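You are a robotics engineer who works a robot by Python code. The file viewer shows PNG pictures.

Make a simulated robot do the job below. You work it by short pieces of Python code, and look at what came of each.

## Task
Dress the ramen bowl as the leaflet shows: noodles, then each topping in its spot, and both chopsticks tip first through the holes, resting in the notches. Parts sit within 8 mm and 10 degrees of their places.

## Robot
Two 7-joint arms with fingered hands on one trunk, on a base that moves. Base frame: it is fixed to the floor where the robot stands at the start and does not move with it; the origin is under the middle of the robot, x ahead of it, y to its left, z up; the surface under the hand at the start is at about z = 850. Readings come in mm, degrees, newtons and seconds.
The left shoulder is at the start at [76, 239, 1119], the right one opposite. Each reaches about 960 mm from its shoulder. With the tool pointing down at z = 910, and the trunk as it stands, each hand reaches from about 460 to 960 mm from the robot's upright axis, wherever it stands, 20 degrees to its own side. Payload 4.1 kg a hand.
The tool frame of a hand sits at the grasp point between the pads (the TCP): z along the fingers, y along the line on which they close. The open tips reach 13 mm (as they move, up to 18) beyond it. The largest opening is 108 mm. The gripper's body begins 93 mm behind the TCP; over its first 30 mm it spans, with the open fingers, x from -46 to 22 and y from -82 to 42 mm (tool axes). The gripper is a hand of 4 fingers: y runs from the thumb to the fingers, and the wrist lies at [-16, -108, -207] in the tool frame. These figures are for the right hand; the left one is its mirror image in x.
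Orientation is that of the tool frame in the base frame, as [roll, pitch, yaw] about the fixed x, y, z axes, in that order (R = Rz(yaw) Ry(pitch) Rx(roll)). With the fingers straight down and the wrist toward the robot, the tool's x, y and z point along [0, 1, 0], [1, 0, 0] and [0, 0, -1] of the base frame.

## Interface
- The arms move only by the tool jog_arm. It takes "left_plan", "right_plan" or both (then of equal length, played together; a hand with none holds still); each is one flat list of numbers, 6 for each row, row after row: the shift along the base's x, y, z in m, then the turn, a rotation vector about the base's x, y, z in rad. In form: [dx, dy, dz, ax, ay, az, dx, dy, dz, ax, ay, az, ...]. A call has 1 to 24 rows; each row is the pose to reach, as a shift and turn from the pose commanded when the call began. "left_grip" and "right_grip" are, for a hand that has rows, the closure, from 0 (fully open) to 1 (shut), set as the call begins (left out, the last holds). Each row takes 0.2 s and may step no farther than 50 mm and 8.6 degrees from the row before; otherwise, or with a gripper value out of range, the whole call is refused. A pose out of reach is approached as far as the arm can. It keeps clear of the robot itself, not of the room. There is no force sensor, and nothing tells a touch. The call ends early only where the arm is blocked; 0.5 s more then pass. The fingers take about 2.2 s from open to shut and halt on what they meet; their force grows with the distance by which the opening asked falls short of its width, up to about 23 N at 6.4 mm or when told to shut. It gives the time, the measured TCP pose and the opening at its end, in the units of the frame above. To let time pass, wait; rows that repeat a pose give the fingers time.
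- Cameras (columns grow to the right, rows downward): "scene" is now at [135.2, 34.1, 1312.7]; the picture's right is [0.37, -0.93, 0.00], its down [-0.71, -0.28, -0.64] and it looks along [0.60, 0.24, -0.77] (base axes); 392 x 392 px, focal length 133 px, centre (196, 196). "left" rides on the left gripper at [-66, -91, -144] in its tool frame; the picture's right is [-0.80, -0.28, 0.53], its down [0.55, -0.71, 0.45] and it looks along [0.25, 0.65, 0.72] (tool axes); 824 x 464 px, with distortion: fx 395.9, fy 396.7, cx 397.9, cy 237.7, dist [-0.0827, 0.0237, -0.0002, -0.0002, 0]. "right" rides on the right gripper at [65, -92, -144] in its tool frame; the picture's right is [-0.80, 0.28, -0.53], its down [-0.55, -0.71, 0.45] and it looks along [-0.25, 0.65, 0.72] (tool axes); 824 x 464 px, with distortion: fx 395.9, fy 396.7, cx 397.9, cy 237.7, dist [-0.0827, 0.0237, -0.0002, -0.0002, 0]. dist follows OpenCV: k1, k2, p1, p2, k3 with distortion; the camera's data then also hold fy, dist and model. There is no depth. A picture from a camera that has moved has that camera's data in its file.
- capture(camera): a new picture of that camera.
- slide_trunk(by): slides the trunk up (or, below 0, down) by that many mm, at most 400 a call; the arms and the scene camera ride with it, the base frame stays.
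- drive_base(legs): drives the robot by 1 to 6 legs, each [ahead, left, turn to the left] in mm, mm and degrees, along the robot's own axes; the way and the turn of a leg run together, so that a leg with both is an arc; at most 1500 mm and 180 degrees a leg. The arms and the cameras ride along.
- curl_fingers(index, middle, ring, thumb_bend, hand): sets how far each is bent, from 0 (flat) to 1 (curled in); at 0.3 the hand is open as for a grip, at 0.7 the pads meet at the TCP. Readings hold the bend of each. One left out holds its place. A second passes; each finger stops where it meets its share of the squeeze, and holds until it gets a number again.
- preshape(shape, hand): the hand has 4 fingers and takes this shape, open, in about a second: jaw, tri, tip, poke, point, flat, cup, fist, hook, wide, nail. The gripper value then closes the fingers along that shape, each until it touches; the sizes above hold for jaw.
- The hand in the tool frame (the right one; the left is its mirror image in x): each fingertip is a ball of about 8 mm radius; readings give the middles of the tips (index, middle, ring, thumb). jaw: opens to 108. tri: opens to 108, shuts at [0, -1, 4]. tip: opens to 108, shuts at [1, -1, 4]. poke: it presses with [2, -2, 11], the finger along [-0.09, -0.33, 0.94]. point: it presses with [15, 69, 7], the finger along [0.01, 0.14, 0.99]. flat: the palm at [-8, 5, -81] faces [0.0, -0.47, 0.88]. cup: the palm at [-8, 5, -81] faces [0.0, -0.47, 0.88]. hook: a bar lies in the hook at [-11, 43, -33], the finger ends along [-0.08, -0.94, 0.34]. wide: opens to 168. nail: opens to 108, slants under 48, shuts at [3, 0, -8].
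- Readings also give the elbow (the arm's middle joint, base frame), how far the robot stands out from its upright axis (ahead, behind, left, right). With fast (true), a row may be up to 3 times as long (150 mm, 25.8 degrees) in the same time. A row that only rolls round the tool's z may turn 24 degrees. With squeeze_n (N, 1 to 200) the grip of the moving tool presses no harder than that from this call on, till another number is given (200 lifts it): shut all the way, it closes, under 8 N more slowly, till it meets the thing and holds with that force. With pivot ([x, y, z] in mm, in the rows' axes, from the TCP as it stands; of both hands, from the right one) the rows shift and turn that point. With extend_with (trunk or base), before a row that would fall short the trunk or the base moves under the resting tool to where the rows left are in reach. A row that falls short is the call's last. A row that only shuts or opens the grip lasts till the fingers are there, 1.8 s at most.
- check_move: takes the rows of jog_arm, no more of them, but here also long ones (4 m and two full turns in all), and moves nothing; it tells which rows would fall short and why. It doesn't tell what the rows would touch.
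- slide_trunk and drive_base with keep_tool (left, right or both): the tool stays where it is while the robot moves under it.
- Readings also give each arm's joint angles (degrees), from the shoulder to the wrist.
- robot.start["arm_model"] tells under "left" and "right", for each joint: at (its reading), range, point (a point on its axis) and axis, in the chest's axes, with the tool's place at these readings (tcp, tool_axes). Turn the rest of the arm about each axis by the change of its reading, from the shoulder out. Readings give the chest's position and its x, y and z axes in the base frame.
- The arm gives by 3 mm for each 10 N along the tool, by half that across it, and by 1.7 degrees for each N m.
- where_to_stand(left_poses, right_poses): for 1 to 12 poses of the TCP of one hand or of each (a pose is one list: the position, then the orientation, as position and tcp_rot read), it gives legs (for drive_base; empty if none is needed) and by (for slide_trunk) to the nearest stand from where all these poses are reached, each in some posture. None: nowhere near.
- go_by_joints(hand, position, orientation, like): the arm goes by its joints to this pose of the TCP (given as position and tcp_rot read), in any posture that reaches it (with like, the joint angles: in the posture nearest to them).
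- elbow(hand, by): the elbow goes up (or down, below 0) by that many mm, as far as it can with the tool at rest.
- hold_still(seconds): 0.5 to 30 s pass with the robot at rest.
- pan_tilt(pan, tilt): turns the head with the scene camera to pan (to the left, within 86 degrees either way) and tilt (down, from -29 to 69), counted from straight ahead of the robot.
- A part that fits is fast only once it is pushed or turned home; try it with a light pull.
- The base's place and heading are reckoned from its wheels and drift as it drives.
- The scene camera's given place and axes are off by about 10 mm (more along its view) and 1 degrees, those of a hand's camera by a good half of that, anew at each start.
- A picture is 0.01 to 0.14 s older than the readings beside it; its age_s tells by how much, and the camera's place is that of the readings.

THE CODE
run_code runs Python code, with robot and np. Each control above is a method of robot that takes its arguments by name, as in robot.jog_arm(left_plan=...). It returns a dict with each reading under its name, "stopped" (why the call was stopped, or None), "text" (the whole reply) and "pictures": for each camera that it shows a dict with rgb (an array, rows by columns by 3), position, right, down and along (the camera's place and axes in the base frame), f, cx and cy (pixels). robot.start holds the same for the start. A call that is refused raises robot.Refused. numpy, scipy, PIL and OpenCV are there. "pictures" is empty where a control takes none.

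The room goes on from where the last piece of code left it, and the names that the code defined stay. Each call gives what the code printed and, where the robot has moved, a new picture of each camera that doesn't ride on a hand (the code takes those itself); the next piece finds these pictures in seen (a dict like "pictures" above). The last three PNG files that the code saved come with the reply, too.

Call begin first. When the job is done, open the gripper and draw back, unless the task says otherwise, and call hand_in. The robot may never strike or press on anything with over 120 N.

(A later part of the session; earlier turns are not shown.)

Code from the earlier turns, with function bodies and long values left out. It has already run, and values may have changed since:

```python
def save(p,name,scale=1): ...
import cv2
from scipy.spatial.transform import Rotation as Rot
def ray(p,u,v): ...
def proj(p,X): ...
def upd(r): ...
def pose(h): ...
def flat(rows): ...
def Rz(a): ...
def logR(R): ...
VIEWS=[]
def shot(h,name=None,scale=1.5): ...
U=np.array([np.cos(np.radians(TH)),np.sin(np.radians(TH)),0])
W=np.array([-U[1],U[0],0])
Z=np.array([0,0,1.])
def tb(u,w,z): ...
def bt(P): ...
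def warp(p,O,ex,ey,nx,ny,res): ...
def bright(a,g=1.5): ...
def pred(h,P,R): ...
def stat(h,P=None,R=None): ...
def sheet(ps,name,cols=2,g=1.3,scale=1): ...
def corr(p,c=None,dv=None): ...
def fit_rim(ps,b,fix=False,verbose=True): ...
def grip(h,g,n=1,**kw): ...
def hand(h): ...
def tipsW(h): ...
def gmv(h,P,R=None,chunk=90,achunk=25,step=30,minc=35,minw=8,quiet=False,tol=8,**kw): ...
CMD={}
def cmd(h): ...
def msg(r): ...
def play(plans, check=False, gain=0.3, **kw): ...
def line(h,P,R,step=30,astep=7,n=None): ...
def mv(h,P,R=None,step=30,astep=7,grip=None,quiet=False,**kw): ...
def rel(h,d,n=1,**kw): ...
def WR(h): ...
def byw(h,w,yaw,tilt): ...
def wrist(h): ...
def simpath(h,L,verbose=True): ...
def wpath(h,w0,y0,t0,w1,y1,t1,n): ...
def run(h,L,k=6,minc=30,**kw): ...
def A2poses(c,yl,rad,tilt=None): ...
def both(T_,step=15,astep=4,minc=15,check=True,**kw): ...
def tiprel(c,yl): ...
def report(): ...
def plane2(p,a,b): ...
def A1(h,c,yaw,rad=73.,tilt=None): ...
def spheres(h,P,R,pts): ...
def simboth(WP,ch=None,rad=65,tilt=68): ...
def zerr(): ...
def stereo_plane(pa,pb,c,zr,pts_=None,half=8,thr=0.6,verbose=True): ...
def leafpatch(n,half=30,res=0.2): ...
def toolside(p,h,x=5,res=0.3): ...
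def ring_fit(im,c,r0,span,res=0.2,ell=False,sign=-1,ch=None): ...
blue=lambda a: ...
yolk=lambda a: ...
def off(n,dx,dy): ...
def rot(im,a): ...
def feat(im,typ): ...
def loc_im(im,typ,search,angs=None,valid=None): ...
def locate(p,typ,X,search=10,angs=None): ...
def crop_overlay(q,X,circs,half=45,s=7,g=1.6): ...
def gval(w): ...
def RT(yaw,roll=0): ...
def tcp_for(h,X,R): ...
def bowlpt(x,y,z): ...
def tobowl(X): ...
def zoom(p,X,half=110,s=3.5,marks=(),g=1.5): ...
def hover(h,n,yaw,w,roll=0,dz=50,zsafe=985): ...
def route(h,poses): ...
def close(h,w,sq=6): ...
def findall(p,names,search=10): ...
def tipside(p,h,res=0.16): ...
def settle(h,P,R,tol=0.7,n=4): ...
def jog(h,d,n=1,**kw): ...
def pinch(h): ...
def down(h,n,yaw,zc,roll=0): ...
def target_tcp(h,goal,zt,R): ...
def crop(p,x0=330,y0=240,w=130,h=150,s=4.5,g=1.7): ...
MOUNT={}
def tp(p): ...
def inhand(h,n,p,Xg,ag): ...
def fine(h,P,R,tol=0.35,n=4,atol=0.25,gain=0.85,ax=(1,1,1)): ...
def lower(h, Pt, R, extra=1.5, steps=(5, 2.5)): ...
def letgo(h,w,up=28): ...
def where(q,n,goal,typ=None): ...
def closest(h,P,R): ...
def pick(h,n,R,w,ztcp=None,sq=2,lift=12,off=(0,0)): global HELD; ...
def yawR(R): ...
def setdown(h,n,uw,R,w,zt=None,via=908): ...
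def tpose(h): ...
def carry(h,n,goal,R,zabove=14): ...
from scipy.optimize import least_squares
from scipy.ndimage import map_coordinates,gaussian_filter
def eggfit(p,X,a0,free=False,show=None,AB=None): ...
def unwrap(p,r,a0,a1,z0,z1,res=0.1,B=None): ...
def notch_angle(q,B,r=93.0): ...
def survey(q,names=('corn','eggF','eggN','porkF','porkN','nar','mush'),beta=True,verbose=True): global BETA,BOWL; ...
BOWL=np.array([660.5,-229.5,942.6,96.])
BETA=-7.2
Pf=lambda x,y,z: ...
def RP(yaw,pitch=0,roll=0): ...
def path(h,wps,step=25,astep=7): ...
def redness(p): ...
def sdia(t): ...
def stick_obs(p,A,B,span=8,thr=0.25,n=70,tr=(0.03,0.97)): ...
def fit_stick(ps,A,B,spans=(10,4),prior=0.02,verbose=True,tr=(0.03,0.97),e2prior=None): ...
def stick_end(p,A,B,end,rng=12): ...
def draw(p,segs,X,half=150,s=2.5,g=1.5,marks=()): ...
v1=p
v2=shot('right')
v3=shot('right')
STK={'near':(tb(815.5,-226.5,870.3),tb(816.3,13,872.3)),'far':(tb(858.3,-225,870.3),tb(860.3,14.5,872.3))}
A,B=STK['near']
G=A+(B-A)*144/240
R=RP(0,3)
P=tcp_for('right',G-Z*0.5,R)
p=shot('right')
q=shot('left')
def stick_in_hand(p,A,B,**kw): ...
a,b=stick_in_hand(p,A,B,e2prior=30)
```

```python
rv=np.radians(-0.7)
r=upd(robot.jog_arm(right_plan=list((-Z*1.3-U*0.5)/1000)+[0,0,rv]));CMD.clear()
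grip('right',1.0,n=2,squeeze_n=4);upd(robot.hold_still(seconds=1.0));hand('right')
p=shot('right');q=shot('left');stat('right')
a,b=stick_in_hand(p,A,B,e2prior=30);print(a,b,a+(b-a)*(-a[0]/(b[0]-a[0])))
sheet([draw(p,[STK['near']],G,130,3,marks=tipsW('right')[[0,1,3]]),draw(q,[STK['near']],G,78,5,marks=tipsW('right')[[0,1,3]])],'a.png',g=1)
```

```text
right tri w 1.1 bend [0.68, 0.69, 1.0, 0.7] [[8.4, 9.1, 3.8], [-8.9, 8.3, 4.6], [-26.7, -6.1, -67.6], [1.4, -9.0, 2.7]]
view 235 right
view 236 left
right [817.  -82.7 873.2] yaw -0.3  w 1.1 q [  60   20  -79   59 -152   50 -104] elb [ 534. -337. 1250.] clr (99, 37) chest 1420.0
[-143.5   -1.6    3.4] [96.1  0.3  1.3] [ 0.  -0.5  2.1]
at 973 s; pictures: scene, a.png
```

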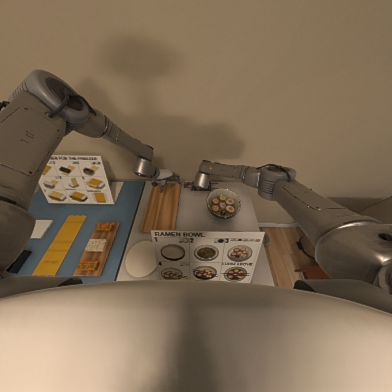

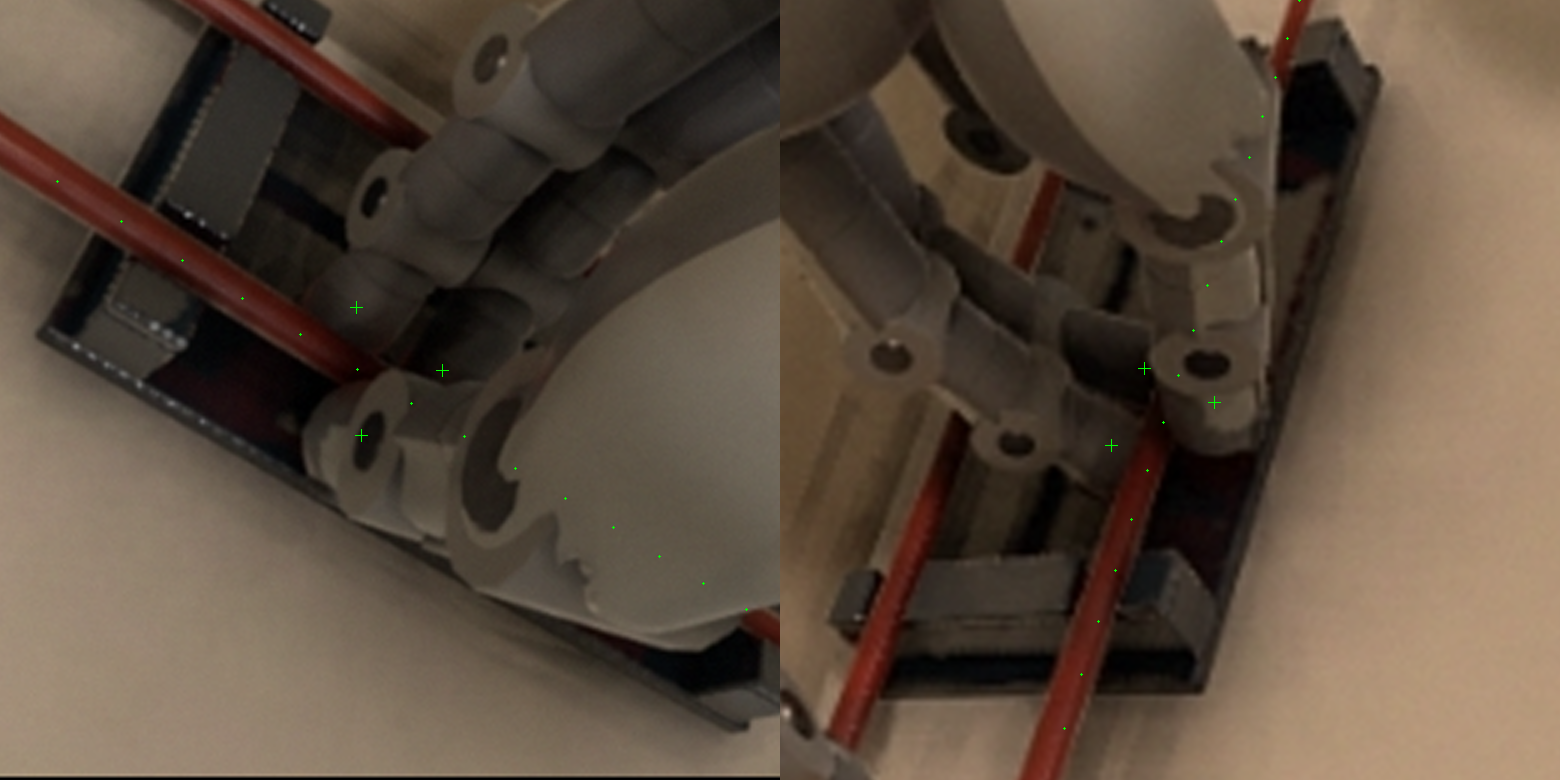

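```python
SH=(a,b)
def stick_world(h='right',p=None):
    P1,R1=tpose(h) if p is None else tp(p);return P1+R1@SH[0],P1+R1@SH[1]
jog('right',Z*15,5);CMD.clear();upd(robot.hold_still(seconds=1.5));hand('right')
p=shot('right');q=shot('left')
A1,B1=stick_world(p=p);print(bt(A1),bt(B1))
A2,B2=fit_stick([p,q],A1,B1,spans=(6,3));fit_stick([p],A1,B1,e2prior=30,spans=(6,3));fit_stick([q],A1,B1,e2prior=30,spans=(6,3))
sheet([draw(p,[(A1,B1)],G+Z*15,230,1.7),draw(q,[(A1,B1)],G+Z*15,170,2.3)],'a.png',g=1)
```

```text
right tri w 0.0 bend [0.68, 0.69, 1.0, 0.7] [[10.3, 8.8, 4.2], [-10.2, 8.9, 4.8], [-26.7, -6.1, -67.6], [0.3, -8.8, 4.6]]
view 237 right
view 238 left
[ 813.2 -225.4  884. ] [816.1  14.1 886. ]
stick tip [ 810.5 -225.4  886.5] end [807.4  14.1 900.1] [25, 41] mad 0.06
stick tip [ 811.5 -225.4  884. ] end [816.7  14.1 886. ] [34] mad 0.04
stick tip [ 812.5 -225.4  884. ] end [819.   14.1 886. ] [48] mad 0.10
Traceback (most recent call last):
  File "code177", line 8, in <module>
    sheet([draw(p,[(A1,B1)],G+Z*15,230,1.7),draw(q,[(A1,B1)],G+Z*15,170,2.3)],'a.png',g=1)
    ~~~~~^^^^^^^^^^^^^^^^^^^^^^^^^^^^^^^^^^^^^^^^^^^^^^^^^^^^^^^^^^^^^^^^^^^^^^^^^^^^^^^^^
  File "code27", line 35, in sheet
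    big=np.vstack([np.hstack(ims[i:i+cols]) for i in range(0,len(ims),cols)])
                   ~~~~~~~~~^^^^^^^^^^^^^^^
ValueError: all the input array dimensions except for the concatenation axis must match exactly, but along dimension 0, the array at index 0 has size 782 and the array at index 1 has size 781
at 976 s; pictures: scene
```

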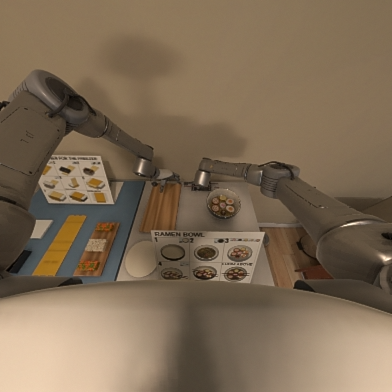

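```python
def sheet2(ims,name,H=780):
    sheet([cv2.resize(i,(int(i.shape[1]*H/i.shape[0]),H),interpolation=cv2.INTER_AREA if i.shape[0]>H else cv2.INTER_CUBIC) for i in ims],name,cols=len(ims),g=1)
sheet2([draw(p,[(A1,B1)],G+Z*15,230,1.7),draw(q,[(A1,B1)],G+Z*15,170,2.3)],'a.png')
sheet2([crop(VIEWS[235],300,240,160,160,5),crop(p,300,240,160,160,5)],'b.png')
```

```text
at 976 s; pictures: a.png, b.png
```

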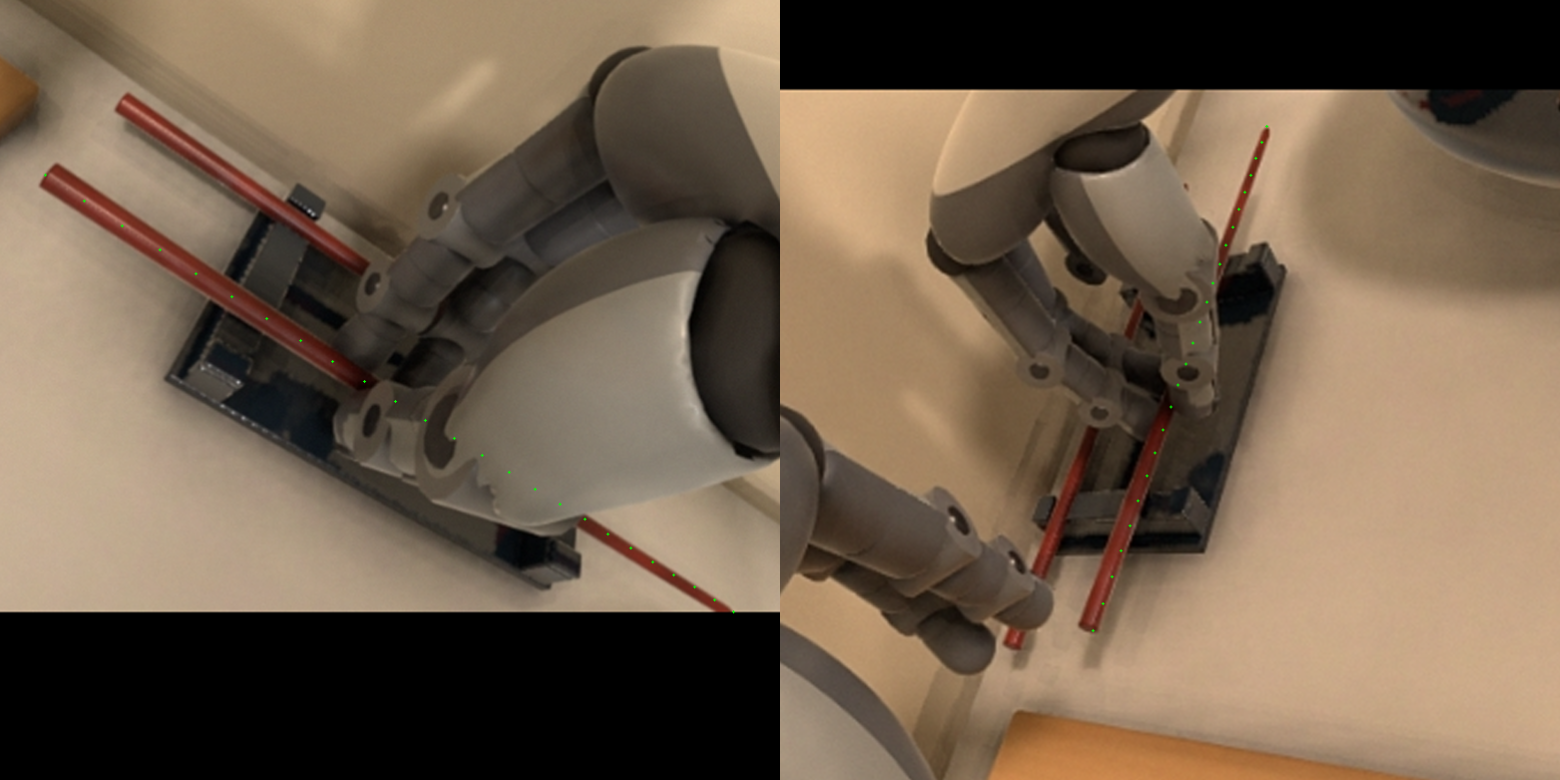

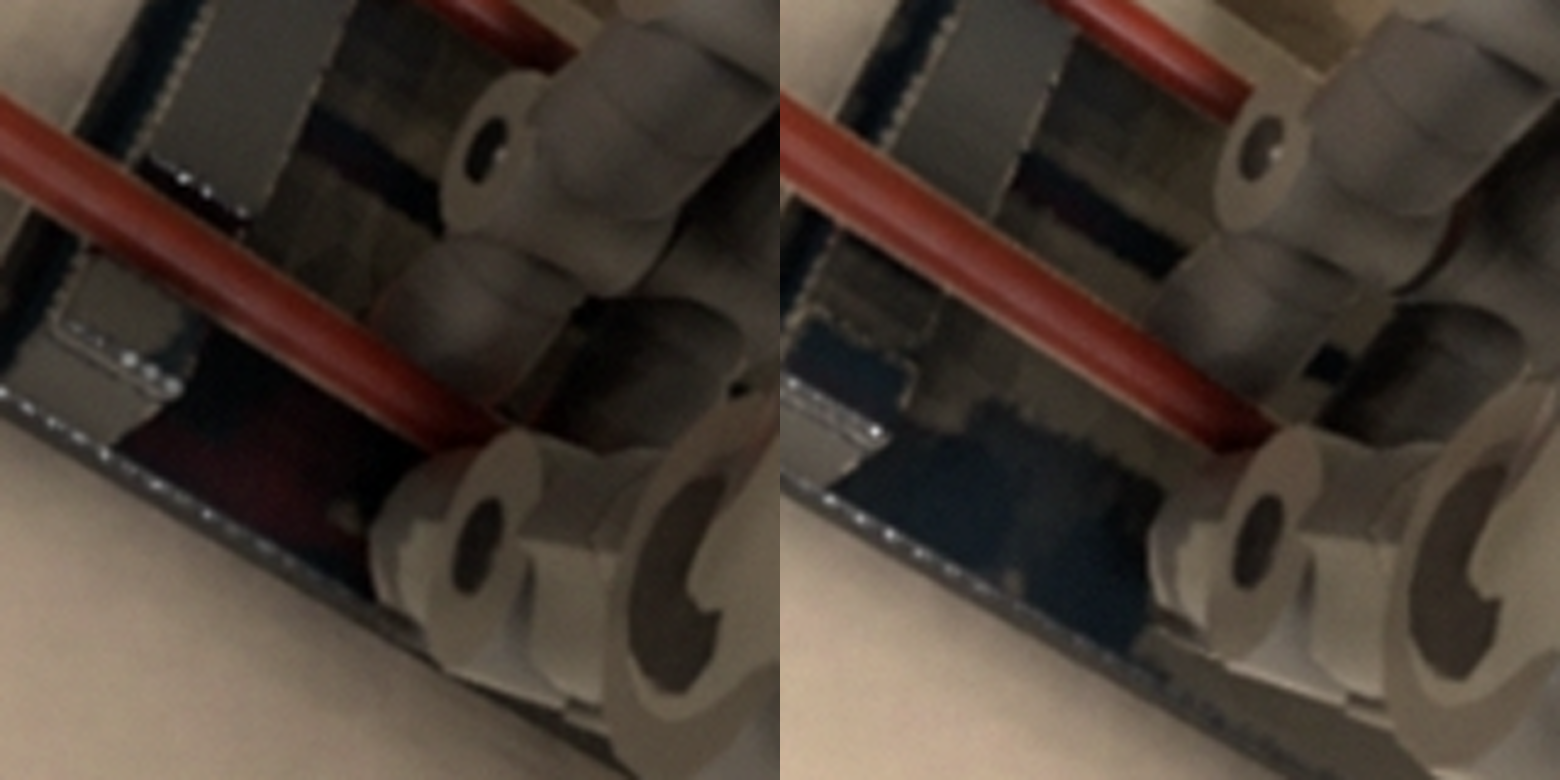

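```python
grip('left',gval(20))
gmv('left',tb(700,150,1000),RT(-50))
P0,R0=pose('right')
gmv('right',np.r_[P0[:2],940],R0,step=15)
gmv('right',tb(770,-130,1010),RP(-10,0),step=20)
for (u,w,y) in ((710,-190,-45),(690,-230,-80),(680,-250,-115),(670,-260,-150),(660,-270,-187)):
    gmv('right',tb(u,w,1015),RP(y,0),step=20,achunk=18)
p=shot('right','a.png');hand('right')
A1,B1=stick_world(p=p);fit_stick([p],A1,B1,e2prior=30,spans=(6,3));print(bt(A1),bt(B1))
```

```text
left [ 699.9  148.3 1000.4] yaw -49.8 err [-0.1 -1.7  0.4] 0.3deg w 18.6 q [  94   51 -133   93 -128   -3 -127] elb [ 528.  355. 1504.] clr (146, 150) chest 1419.9
right [815.8 -82.5 939.7] yaw -0.3 err [-0.9  0.1 -0.3] 0.1deg w 0.0 q [  65   25  -79   69 -148   57 -104] elb [ 548. -365. 1289.] clr (138, 37) chest 1420.3
right [ 768.5 -129.5 1010.2] yaw -10.2 err [-1.5  0.5  0.2] 0.2deg w 0.0 q [  67   35  -76   88 -143   73  -95] elb [ 543. -423. 1326.] clr (173, 82) chest 1420.6
right [ 710.1 -188.7 1016. ] yaw -45.0 err [0.1 1.3 1. ] 0.2deg w 0.0 q [  65   37  -75   96 -141   98  -63] elb [ 538. -436. 1321.] clr (148, 158) chest 1421.8
right [ 690.7 -230.5 1014.1] yaw -80.1 err [ 0.7 -0.5 -0.9] 0.3deg w 0.0 q [  73   36  -87   86 -119  102  -32] elb [ 557. -418. 1358.] clr (178, 149) chest 1418.7
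right [ 680.3 -250.5 1015.7] yaw -114.9 err [ 0.3 -0.5  0.7] 0.2deg w 0.0 q [ 74  35 -91  74 -99 102 -10] elb [ 561. -408. 1367.] clr (183, 110) chest 1423.9
right [ 670.2 -261.1 1015.6] yaw -150.2 err [ 0.2 -1.1  0.6] 0.5deg w 0.0 q [ 71  37 -89  65 -83 102  12] elb [ 551. -427. 1353.] clr (165, 101) chest 1421.1
right [ 661.1 -269.6 1014. ] yaw 173.0 err [ 1.1  0.4 -1. ] 0.1deg w 0.0 q [ 65  43 -82  65 -71  96  39] elb [ 526. -475. 1329.] clr (159, 89) chest 1421.1
view 239 right
right tri w 0.0 bend [0.68, 0.69, 1.0, 0.7] [[10.3, 8.8, 4.2], [-10.2, 8.9, 4.8], [-26.7, -6.1, -67.6], [0.3, -8.8, 4.6]]
stick tip [ 679.8 -128.1 1010.8] end [ 646.9 -365.4 1012.8] [28] mad 0.06
[ 677.9 -127.8 1010.8] [ 647.4 -365.4 1012.8]
at 996 s; pictures: scene, a.png
```

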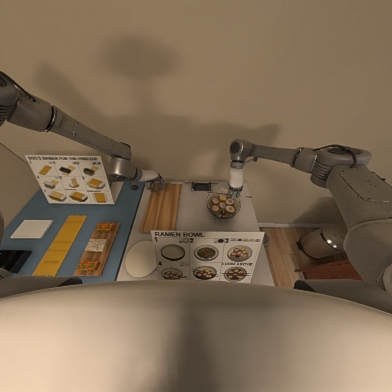

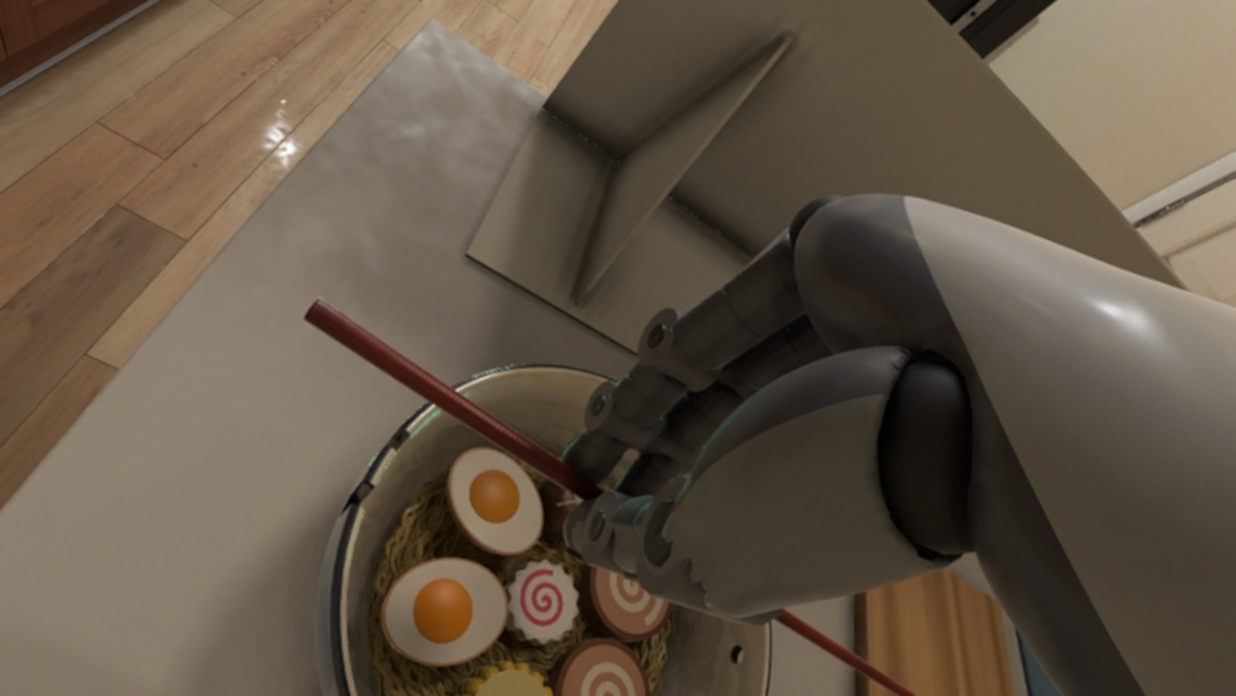

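```python
R=RP(-187,0)
gmv('right',bowlpt(70,45,985),R,step=20);h1=shot('right')
gmv('right',bowlpt(0,60,985),R,step=20);h2=shot('right')
def campose(h,C,R): return C-R@MOUNT[h][0]
def pix(h,C,R,X):
    Rc=R@MOUNT[h][1];d=Rc.T@(X-C);return np.array([398+396*d[0]/d[2],238+396*d[1]/d[2]]).round()
for C in (bowlpt(-290,12,1050),bowlpt(-330,12,1040),bowlpt(-260,-110,1040)):
  for yaw in (-30,-50,-70):
    for pit in (15,30):
        Rl=RP(yaw,pit);P=campose('left',C,Rl);qq,e,c=pred('left',P,Rl)
        print(tobowl(C),yaw,pit,'tcp',bt(P).round(),'hole',pix('left',C,Rl,bowlpt(-96,12,924)),'notch',pix('left',C,Rl,bowlpt(96,12,940)),np.round(qq).astype(int),round(e,1),c)
sheet([h1,h2],'a.png')
```

```text
right [ 696.7 -305.1  983.8] yaw 173.2 err [ 0.3 -0.5 -1.2] 0.3deg w 0.0 q [ 64  39 -83  50 -72  97  27] elb [ 529. -454. 1317.] clr (178, 52) chest 1421.1
view 240 right
right [ 720.2 -236.7  985.6] yaw 173.3 err [0.2 0.3 0.6] 0.3deg w 0.0 q [ 67  29 -83  40 -72  99  28] elb [ 550. -386. 1310.] clr (159, 29) chest 1421.1
view 241 right
[-290.   12.] -30 15 tcp [851.  51. 934.] hole [1385.  -64.] notch [1828. -687.] [  63   39  -87   66 -138   13 -133] 0.1 (203, 15)
[-290.   12.] -30 30 tcp [873.  38. 971.] hole [1799.   22.] notch [2105. -592.] [  48   39  -61   71 -158   11 -135] 0.1 (181, 13)
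[-290.   12.] -50 15 tcp [840.   2. 934.] hole [885.  22.] notch [ 901. -228.] [  80   29 -122   56 -131  -14 -122] 0.2 (224, 24)
[-290.   12.] -50 30 tcp [856. -17. 971.] hole [1014.  123.] notch [ 976. -103.] [  68   35  -97   58 -137  -16 -135] 0.0 (211, 22)
[-290.   12.] -70 15 tcp [813. -39. 934.] hole [659.  90.] notch [613. -64.] [  83   20 -131   49 -139  -32 -116] 0.0 (224, 51)
[-290.   12.] -70 30 tcp [822. -63. 971.] hole [739. 188.] notch [676.  46.] [  76   27 -113   49 -143  -36 -125] 0.0 (218, 50)
[-330.   12.] -30 15 tcp [856.  90. 924.] hole [1512. -243.] notch [1953. -862.] [  65   41  -95   62 -132    5 -134] 0.1 (219, 10)
[-330.   12.] -30 30 tcp [878.  77. 961.] hole [1899. -178.] notch [2173. -729.] [  49   41  -65   66 -150    4 -140] 0.1 (201, 8)
[-330.   12.] -50 15 tcp [845.  42. 924.] hole [891. -65.] notch [ 905. -278.] [  78   30 -124   53 -133  -19 -120] 0.0 (230, 19)
[-330.   12.] -50 30 tcp [861.  22. 961.] hole [1000.   38.] notch [ 970. -142.] [  68   37 -101   55 -137  -22 -133] 0.0 (223, 17)
[-330.   12.] -70 15 tcp [818.   1. 924.] hole [642.  34.] notch [604. -91.] [  81   22 -132   46 -140  -36 -117] 0.0 (221, 46)
[-330.   12.] -70 30 tcp [827. -24. 961.] hole [715. 132.] notch [666.  23.] [  74   28 -114   46 -144  -40 -124] 0.0 (217, 45)
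[-260. -110.] -30 15 tcp [726.  36. 924.] hole [681.  49.] notch [ 927. -260.] [  47   46  -72   95 -163   33 -121] 0.0 (107, 140)
[-260. -110.] -30 30 tcp [748.  23. 961.] hole [761. 147.] notch [1000. -130.] [  25   38  -42   96 -164   25 -148] 0.0 (94, 137)
[-260. -110.] -50 15 tcp [715. -12. 924.] hole [528. 122.] notch [621. -81.] [  58   43  -87   86 -143   13 -141] 0.1 (134, 149)
[-260. -110.] -50 30 tcp [732. -32. 961.] hole [594. 215.] notch [683.  31.] [  46   44  -70   88 -154    6 -143] 0.0 (125, 147)
[-260. -110.] -70 15 tcp [689. -54. 924.] hole [422. 197.] notch [458.  31.] [  76   35 -113   79 -137   -9 -138] 0.0 (138, 175)
[-260. -110.] -70 30 tcp [697. -78. 961.] hole [480. 283.] notch [521. 128.] [  66   39  -98   80 -144  -15 -143] 0.1 (138, 174)
at 999 s; pictures: scene, a.png
```

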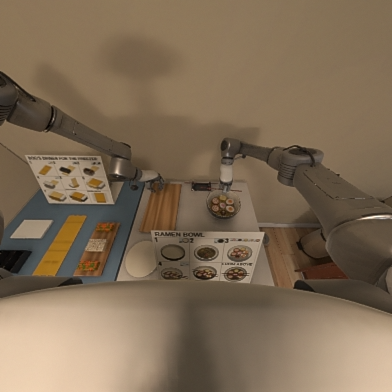

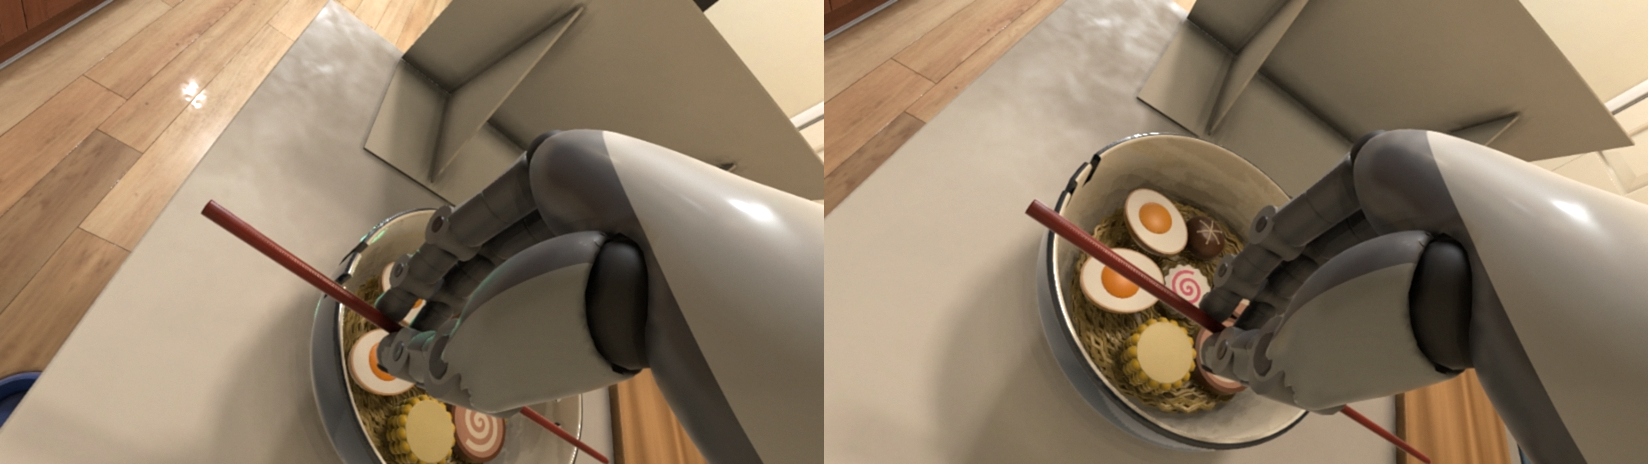

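```python
A1,B1=stick_world(p=h2);A2,B2=fit_stick([h2],A1,B1,e2prior=30,spans=(6,3));P1,R1=tp(h2);SH=(R1.T@(A2-P1),R1.T@(B2-P1));print(SH)
def bdir(incl,az=0): # unit vector from tip to thick end
    return Rz(BETA+az)@(-W*np.cos(np.radians(incl)))+Z*np.sin(np.radians(incl))
def stick_pose(Hc,s,incl,az=0,pitch=0):
    # stick axis through Hc, tip s mm beyond it
    d=bdir(incl,az);R=RP(BETA+az-180,pitch,incl);a=R@(SH[1]-SH[0]);a/=np.linalg.norm(a)
    c=np.cross(a,d);R=Rot.from_rotvec(c).as_matrix()@R
    return Hc-d*s-R@SH[0],R
HZ=924.0
Hc=bowlpt(-94,12,HZ)
P,R=stick_pose(Hc,-17,9);print(bt(P),pred('right',P,R))
gmv('right',P+Z*45,R,step=20,achunk=10)
gmv('right',P+Z*15,R,step=10)
RB=RP(-50,30);PB=campose('left',bowlpt(-225,-100,1022),RB);RA=RP(-72,30);PA=campose('left',bowlpt(-245,12,1022),RA);print(bt(PA),bt(PB),pred('left',PA,RA),pred('left',PB,RB))
gmv('left',tb(735,20,1000),RB,achunk=15)
gmv('left',PB,RB,step=20)
q=shot('left','a.png');p=shot('right','b.png')
```

```text
stick tip [740.5 -94.7 980. ] end [ 708.5 -332.1  981.8] [23] mad 0.06
(array([-143.4,   -2.8,    3.4]), array([96.1,  0.6,  1.3]))
[ 663.6 -294.6  951.2] (array([ 63.2,  36.2, -87. ,  53.3, -76.4,  95.7,  36.2]), np.float64(0.005161700141360502), (162, 81))
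right [ 664.  -294.6  996.4] yaw 173.5 err [ 0.4 -0.1  0.2] 0.3deg w 0.0 q [ 66  40 -86  60 -75  98  40] elb [ 530. -453. 1328.] clr (168, 81) chest 1421.1
right [ 663.6 -294.6  966.2] yaw 174.0 err [-0. -0. -0.] 0.3deg w 0.0 q [ 64  38 -86  56 -76  96  38] elb [ 529. -443. 1310.] clr (171, 82) chest 1421.1
[ 812.4 -111.8  942.7] [737.2 -67.7 942.7] (array([  73.6,   19.1, -113. ,   41.9, -144.1,  -36.7, -124.1]), np.float64(0.1710772078674849), (182, 59)) (array([  45.9,   38. ,  -69.5,   83.7, -157.4,    7.1, -141.7]), np.float64(0.06661989795653762), (113, 141))
left [ 735.7   20.4 1001.8] yaw -52.7 err [0.7 0.4 1.8] 0.2deg w 18.6 q [  50   53  -74   92 -145    2 -146] elb [ 454.  422. 1294.] clr (125, 144) chest 1421.1
left [735.2 -67.4 942.2] yaw -52.8 err [-2.   0.3 -0.5] 0.2deg w 18.6 q [  45   38  -68   82 -151    6 -150] elb [ 461.  351. 1216.] clr (110, 143) chest 1421.1
view 242 left
view 243 right
at 1007 s; pictures: scene, a.png, b.png
```

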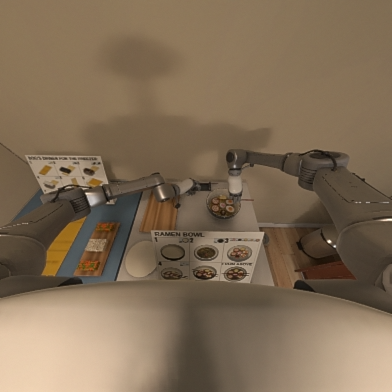

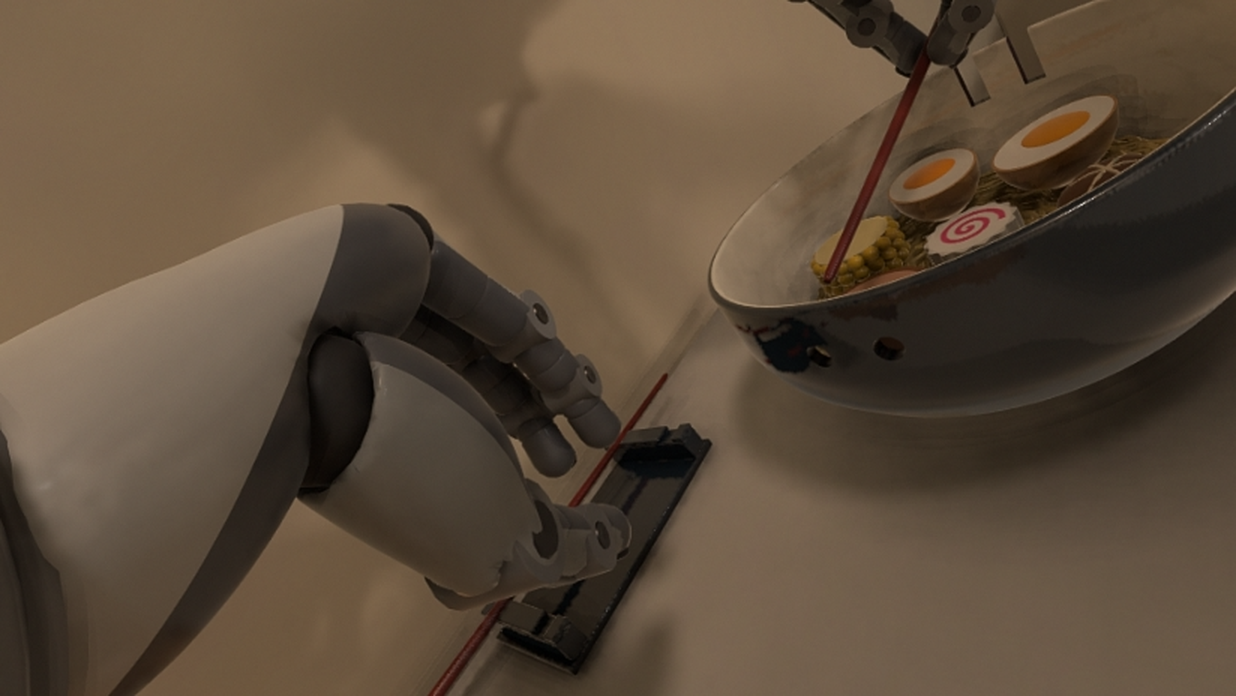

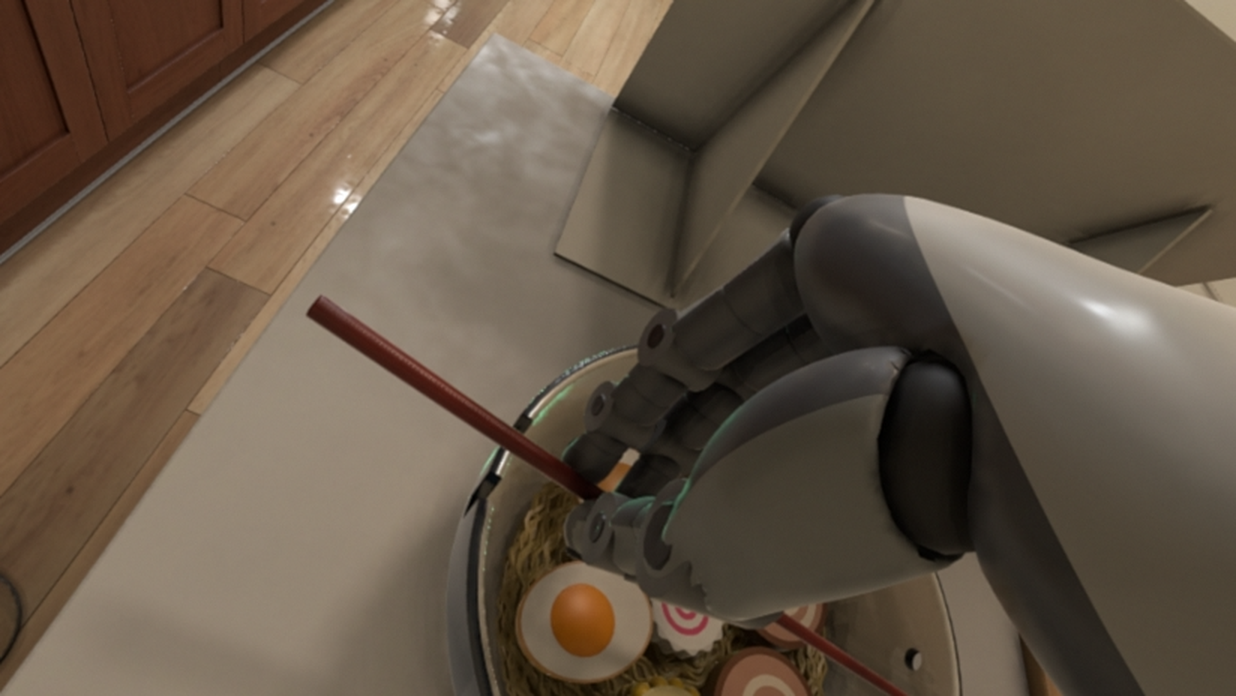

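```python
qB=q;pR=p
gmv('left',PA,RA,step=20,achunk=12,chunk=50)
qA=shot('left');save(qA,'b.png',1.5)
def wallpatch(p,x,y0=-26,y1=26,z0=912,z1=946,res=0.08,marks=(),g=2.2):
    # plane x=const in bowl frame; picture right = -y when seen from outside
    ey=bowlpt(0,1,0)-bowlpt(0,0,0);im=bright(warp(corr(p),bowlpt(x,y1,z1),-ey,-Z,int((y1-y0)/res),int((z1-z0)/res),res),g).copy()
    for (y,z,r) in marks:cv2.circle(im,(int((y1-y)/res),int((z1-z)/res)),int(r/res),(0,255,0),1)
    return im
M=[(12,924,4.4),(-12,924,4.4)]
sheet([wallpatch(qA,-96.5,marks=M),wallpatch(qB,-96.5,marks=M),wallpatch(pR,-92.5,marks=M,g=1.5),wallpatch(VIEWS[226],-92.5,marks=M,g=1.5)],'a.png',g=1)
A1,B1=stick_world(p=pR);print(bt(A1),bt(B1))
A2,B2=fit_stick([qA,qB,pR],A1,B1,spans=(7,3));fit_stick([qA,qB],A1,B1,spans=(7,3));print(tobowl(A2),tobowl(B2),[stick_end(x,A2,B2,0) for x in (qA,qB)],stick_end(pR,A2,B2,1))
for x in (qA,qB):fit_rim([corr(x)],BOWL,fix=True)
```

```text
left [ 813.6 -111.2  942. ] yaw -74.5 err [ 1.2  0.6 -0.7] 0.3deg w 18.6 q [  73   19 -112   42 -145  -36 -124] elb [ 566.  194. 1314.] clr (181, 58) chest 1422.1
view 244 left
[ 681.  -155.4  941.1] [ 652.  -390.1  978.9]
stick tip [ 681.6 -155.9  938. ] end [ 649.6 -390.   977.7] [56, 39, 34] mad 0.10
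stick tip [ 681.4 -155.9  938.2] end [ 649.5 -390.   978. ] [56, 39] mad 0.05
[-75.6  11.7] [160.6   9.3] [(np.float64(2.2), np.float64(0.27)), (np.float64(2.8), np.float64(0.22))] (np.float64(0.3), np.float64(0.26))
rim [660.99, -230.38, 942.6, 96.0] 25 mad 0.16
rim [661.21, -228.6, 942.6, 96.0] 29 mad 0.05
at 1010 s; pictures: scene, b.png, a.png
```

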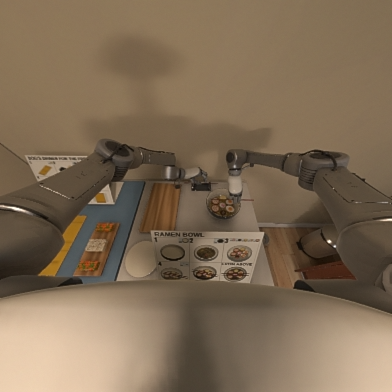

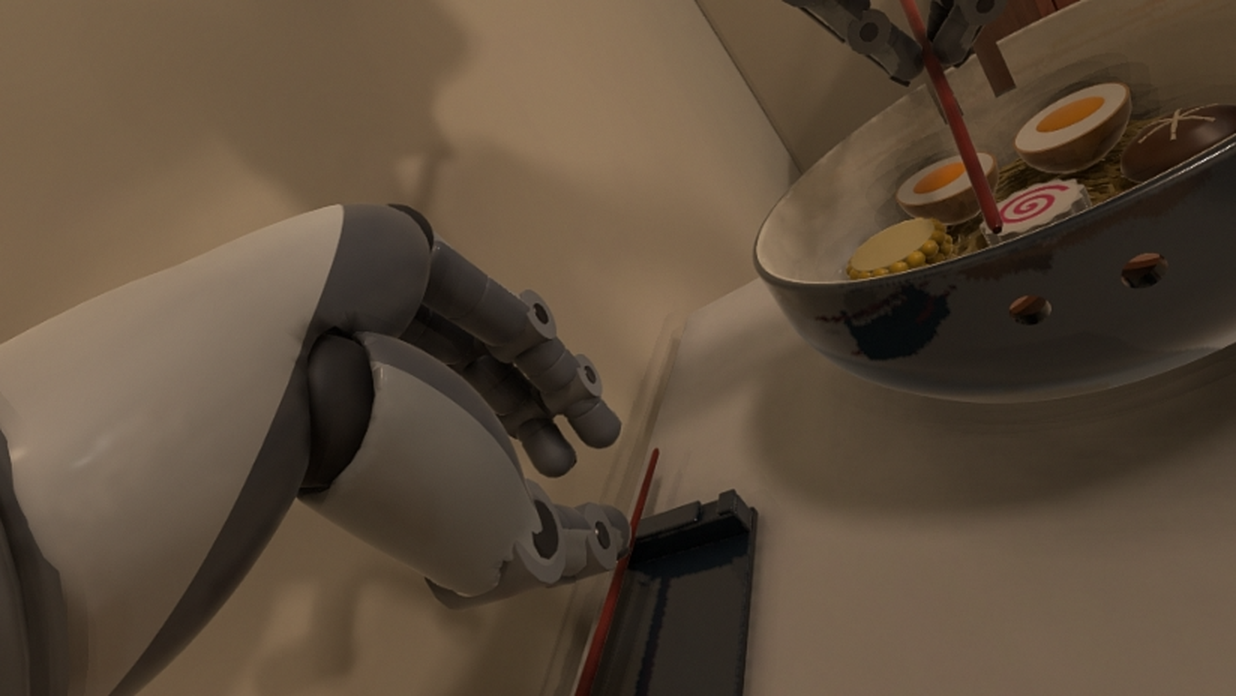

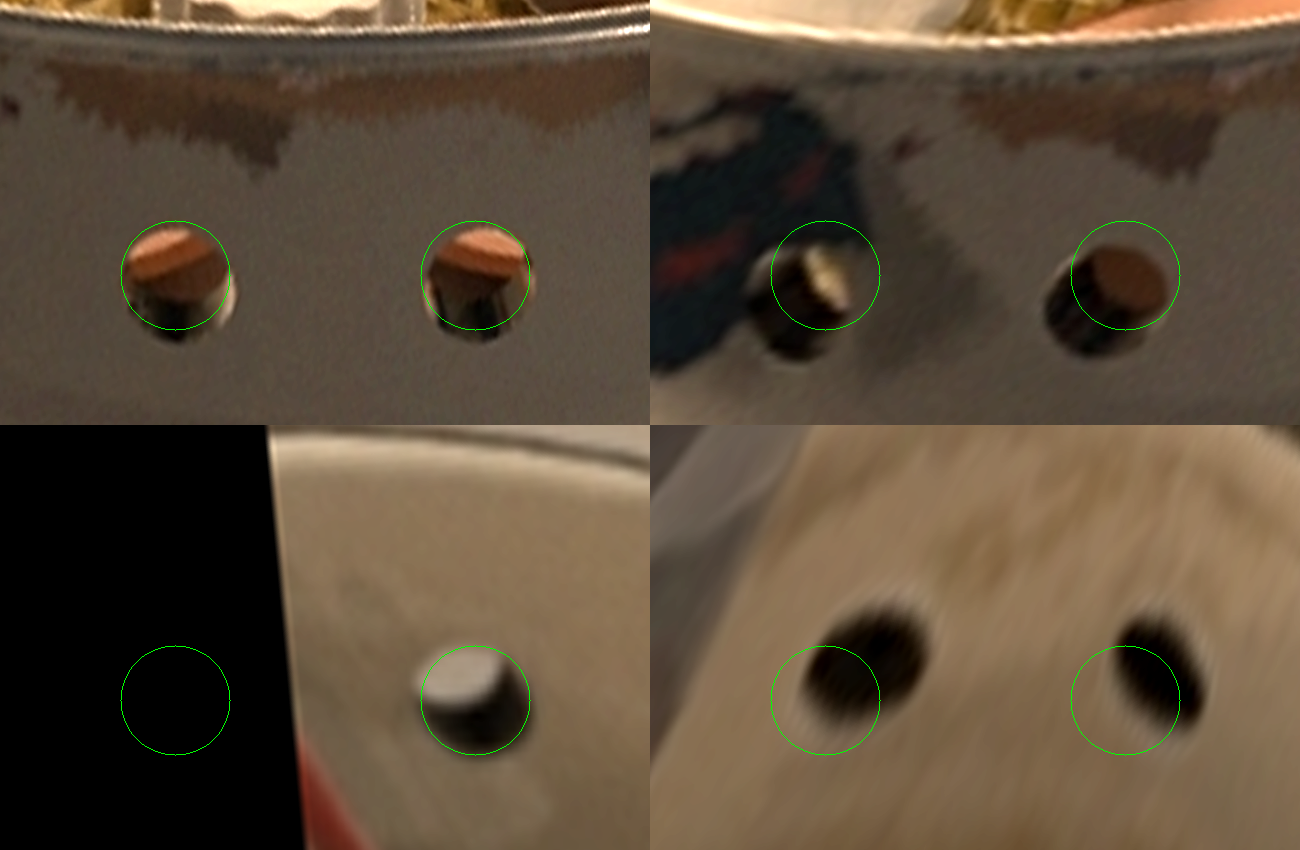

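```python
ax=(B2-A2)/np.linalg.norm(B2-A2);A2=A2-ax*1.5;B2=A2+ax*240
P1,R1=tp(pR);P2,R2=pose('right');P1=(P1+P2)/2
SH=(R1.T@(A2-P1),R1.T@(B2-P1));print(SH)
Hc=bowlpt(-96.5,11.7,924.0)
P,R=stick_pose(Hc,-12,9);print(bt(P-P1))
d=P-P1;rv=logR(R@R1.T);print(np.degrees(rv))
r=upd(robot.jog_arm(right_plan=flat([list(d*k/4000)+list(rv*k/4) for k in (1,2,3,4)])));CMD.clear();stat('right',P,R)
qA=shot('left');pR=shot('right')
gmv('left',PB,RB,step=20,achunk=12,chunk=50,quiet=True);qB=shot('left')
def atx(A,B,x):
    a,b=np.r_[tobowl(A),A[2]],np.r_[tobowl(B),B[2]];return a+(b-a)*(x-a[0])/(b[0]-a[0])
A1,B1=stick_world(p=pR);A2,B2=fit_stick([qA,qB],A1,B1,spans=(7,3));print(atx(A2,B2,-96.5),atx(A2,B2,96.5))
A3,B3=fit_stick([qA,qB,pR],A1,B1,spans=(7,3));print(atx(A3,B3,-96.5),atx(A3,B3,96.5))
def holeview(p,x,A,B,y=12,g=2.2):
    A,B=fit_stick([p],A,B,spans=(5,3),prior=0.05,verbose=False)
    res=0.06;y0,y1,z0,z1=y-20,y+20,910,948;im=wallpatch(p,x,y0,y1,z0,z1,res,g=g);o=corr(p)['position'];oo=np.r_[tobowl(o),o[2]];pts=[]
    for xx in (x-15,x,x+15):
        m=atx(A,B,xx);m=oo+(m-oo)*(x-oo[0])/(m[0]-oo[0]);pts.append((int((y1-m[1])/res),int((z1-m[2])/res)))
    cv2.line(im,pts[0],pts[2],(0,255,0),1);cv2.circle(im,pts[1],int(2.4/res),(0,255,0),1);return im
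sheet([holeview(qA,-99,A2,B2),holeview(qB,-99,A2,B2),holeview(pR,-94,A2,B2,y=0,g=1.5)],'a.png',cols=3,g=1)
```

```text
(array([-144.7,   -2.9,    6.5]), array([95.2,  3.4,  2.4]))
[  2.4   7.1 -13.2]
[0.5 0.4 0.5]
right [ 664.7 -287.7  952.3] yaw 174.5 err [-1.1  0.7 -0.2] 0.1deg w 0.0 q [ 64  35 -87  53 -76  96  36] elb [ 535. -434. 1305.] clr (162, 80) chest 1422.1
view 245 left
view 246 right
view 247 left
stick tip [ 684.9 -147.1  923.2] end [ 652.1 -381.5  962.8] [57, 36] mad 0.04
[-96.5  14.1 921.2] [ 96.5  11.4 953.6]
stick tip [ 684.7 -146.8  924.5] end [ 652.5 -382.   960.1] [56, 36, 33] mad 0.13
[-96.5  13.8 922.8] [ 96.5  11.7 951.7]
at 1015 s; pictures: scene, a.png
```

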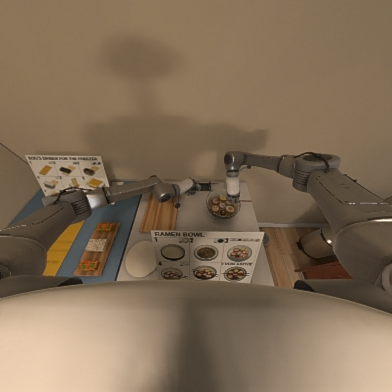

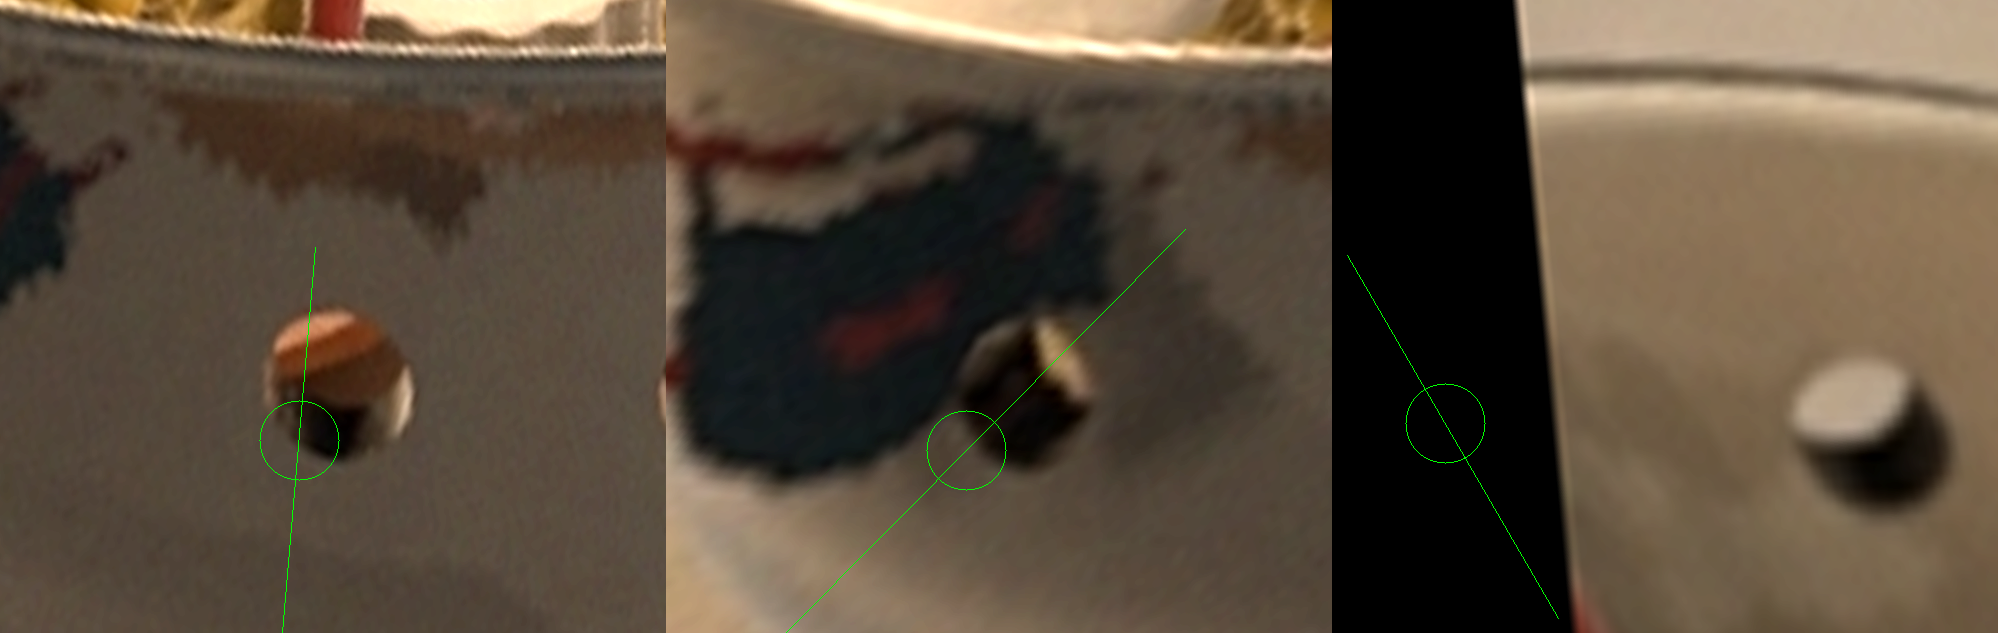

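```python
ex=bowlpt(1,0,0)-bowlpt(0,0,0);ey=bowlpt(0,1,0)-bowlpt(0,0,0)
jog('right',-ey*1.8,1);upd(robot.hold_still(seconds=0.7));stat('right')
def three(y=12,first='B',name='a.png'):
    global qA,qB,pR
    pR=shot('right')
    if first=='B':
        qB=shot('left');gmv('left',PA,RA,step=20,achunk=12,chunk=50,quiet=True);upd(robot.hold_still(seconds=0.5));qA=shot('left')
    else:
        qA=shot('left');gmv('left',PB,RB,step=20,achunk=12,chunk=50,quiet=True);upd(robot.hold_still(seconds=0.5));qB=shot('left')
    A1,B1=stick_world(p=pR);A2,B2=fit_stick([qA,qB],A1,B1,spans=(7,3));print(atx(A2,B2,-96.5),atx(A2,B2,96.5))
    A3,B3=fit_stick([qA,qB,pR],A1,B1,spans=(7,3));print(atx(A3,B3,-96.5),atx(A3,B3,96.5))
    sheet([holeview(qA,-99,A2,B2,y=y),holeview(qB,-99,A2,B2,y=y),holeview(pR,-94,A2,B2,y=0,g=1.5)],name,cols=3,g=1);return A3,B3
A3,B3=three()
```

```text
right [ 664.2 -286.4  952.8] yaw 174.5  w 0.0 q [ 64  36 -87  54 -76  96  36] elb [ 533. -432. 1303.] clr (162, 81) chest 1421.3
view 248 right
view 249 left
view 250 left
stick tip [ 681.7 -146.6  924.6] end [ 649.1 -381.2  963.4] [59, 35] mad 0.05
[-96.5  10.8 922.7] [ 96.5   8.4 954.3]
stick tip [ 681.8 -146.5  925. ] end [ 649.3 -381.6  961.4] [57, 36, 33] mad 0.15
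[-96.5  10.9 923.2] [ 96.5   8.6 952.8]
at 1019 s; pictures: scene, a.png
```

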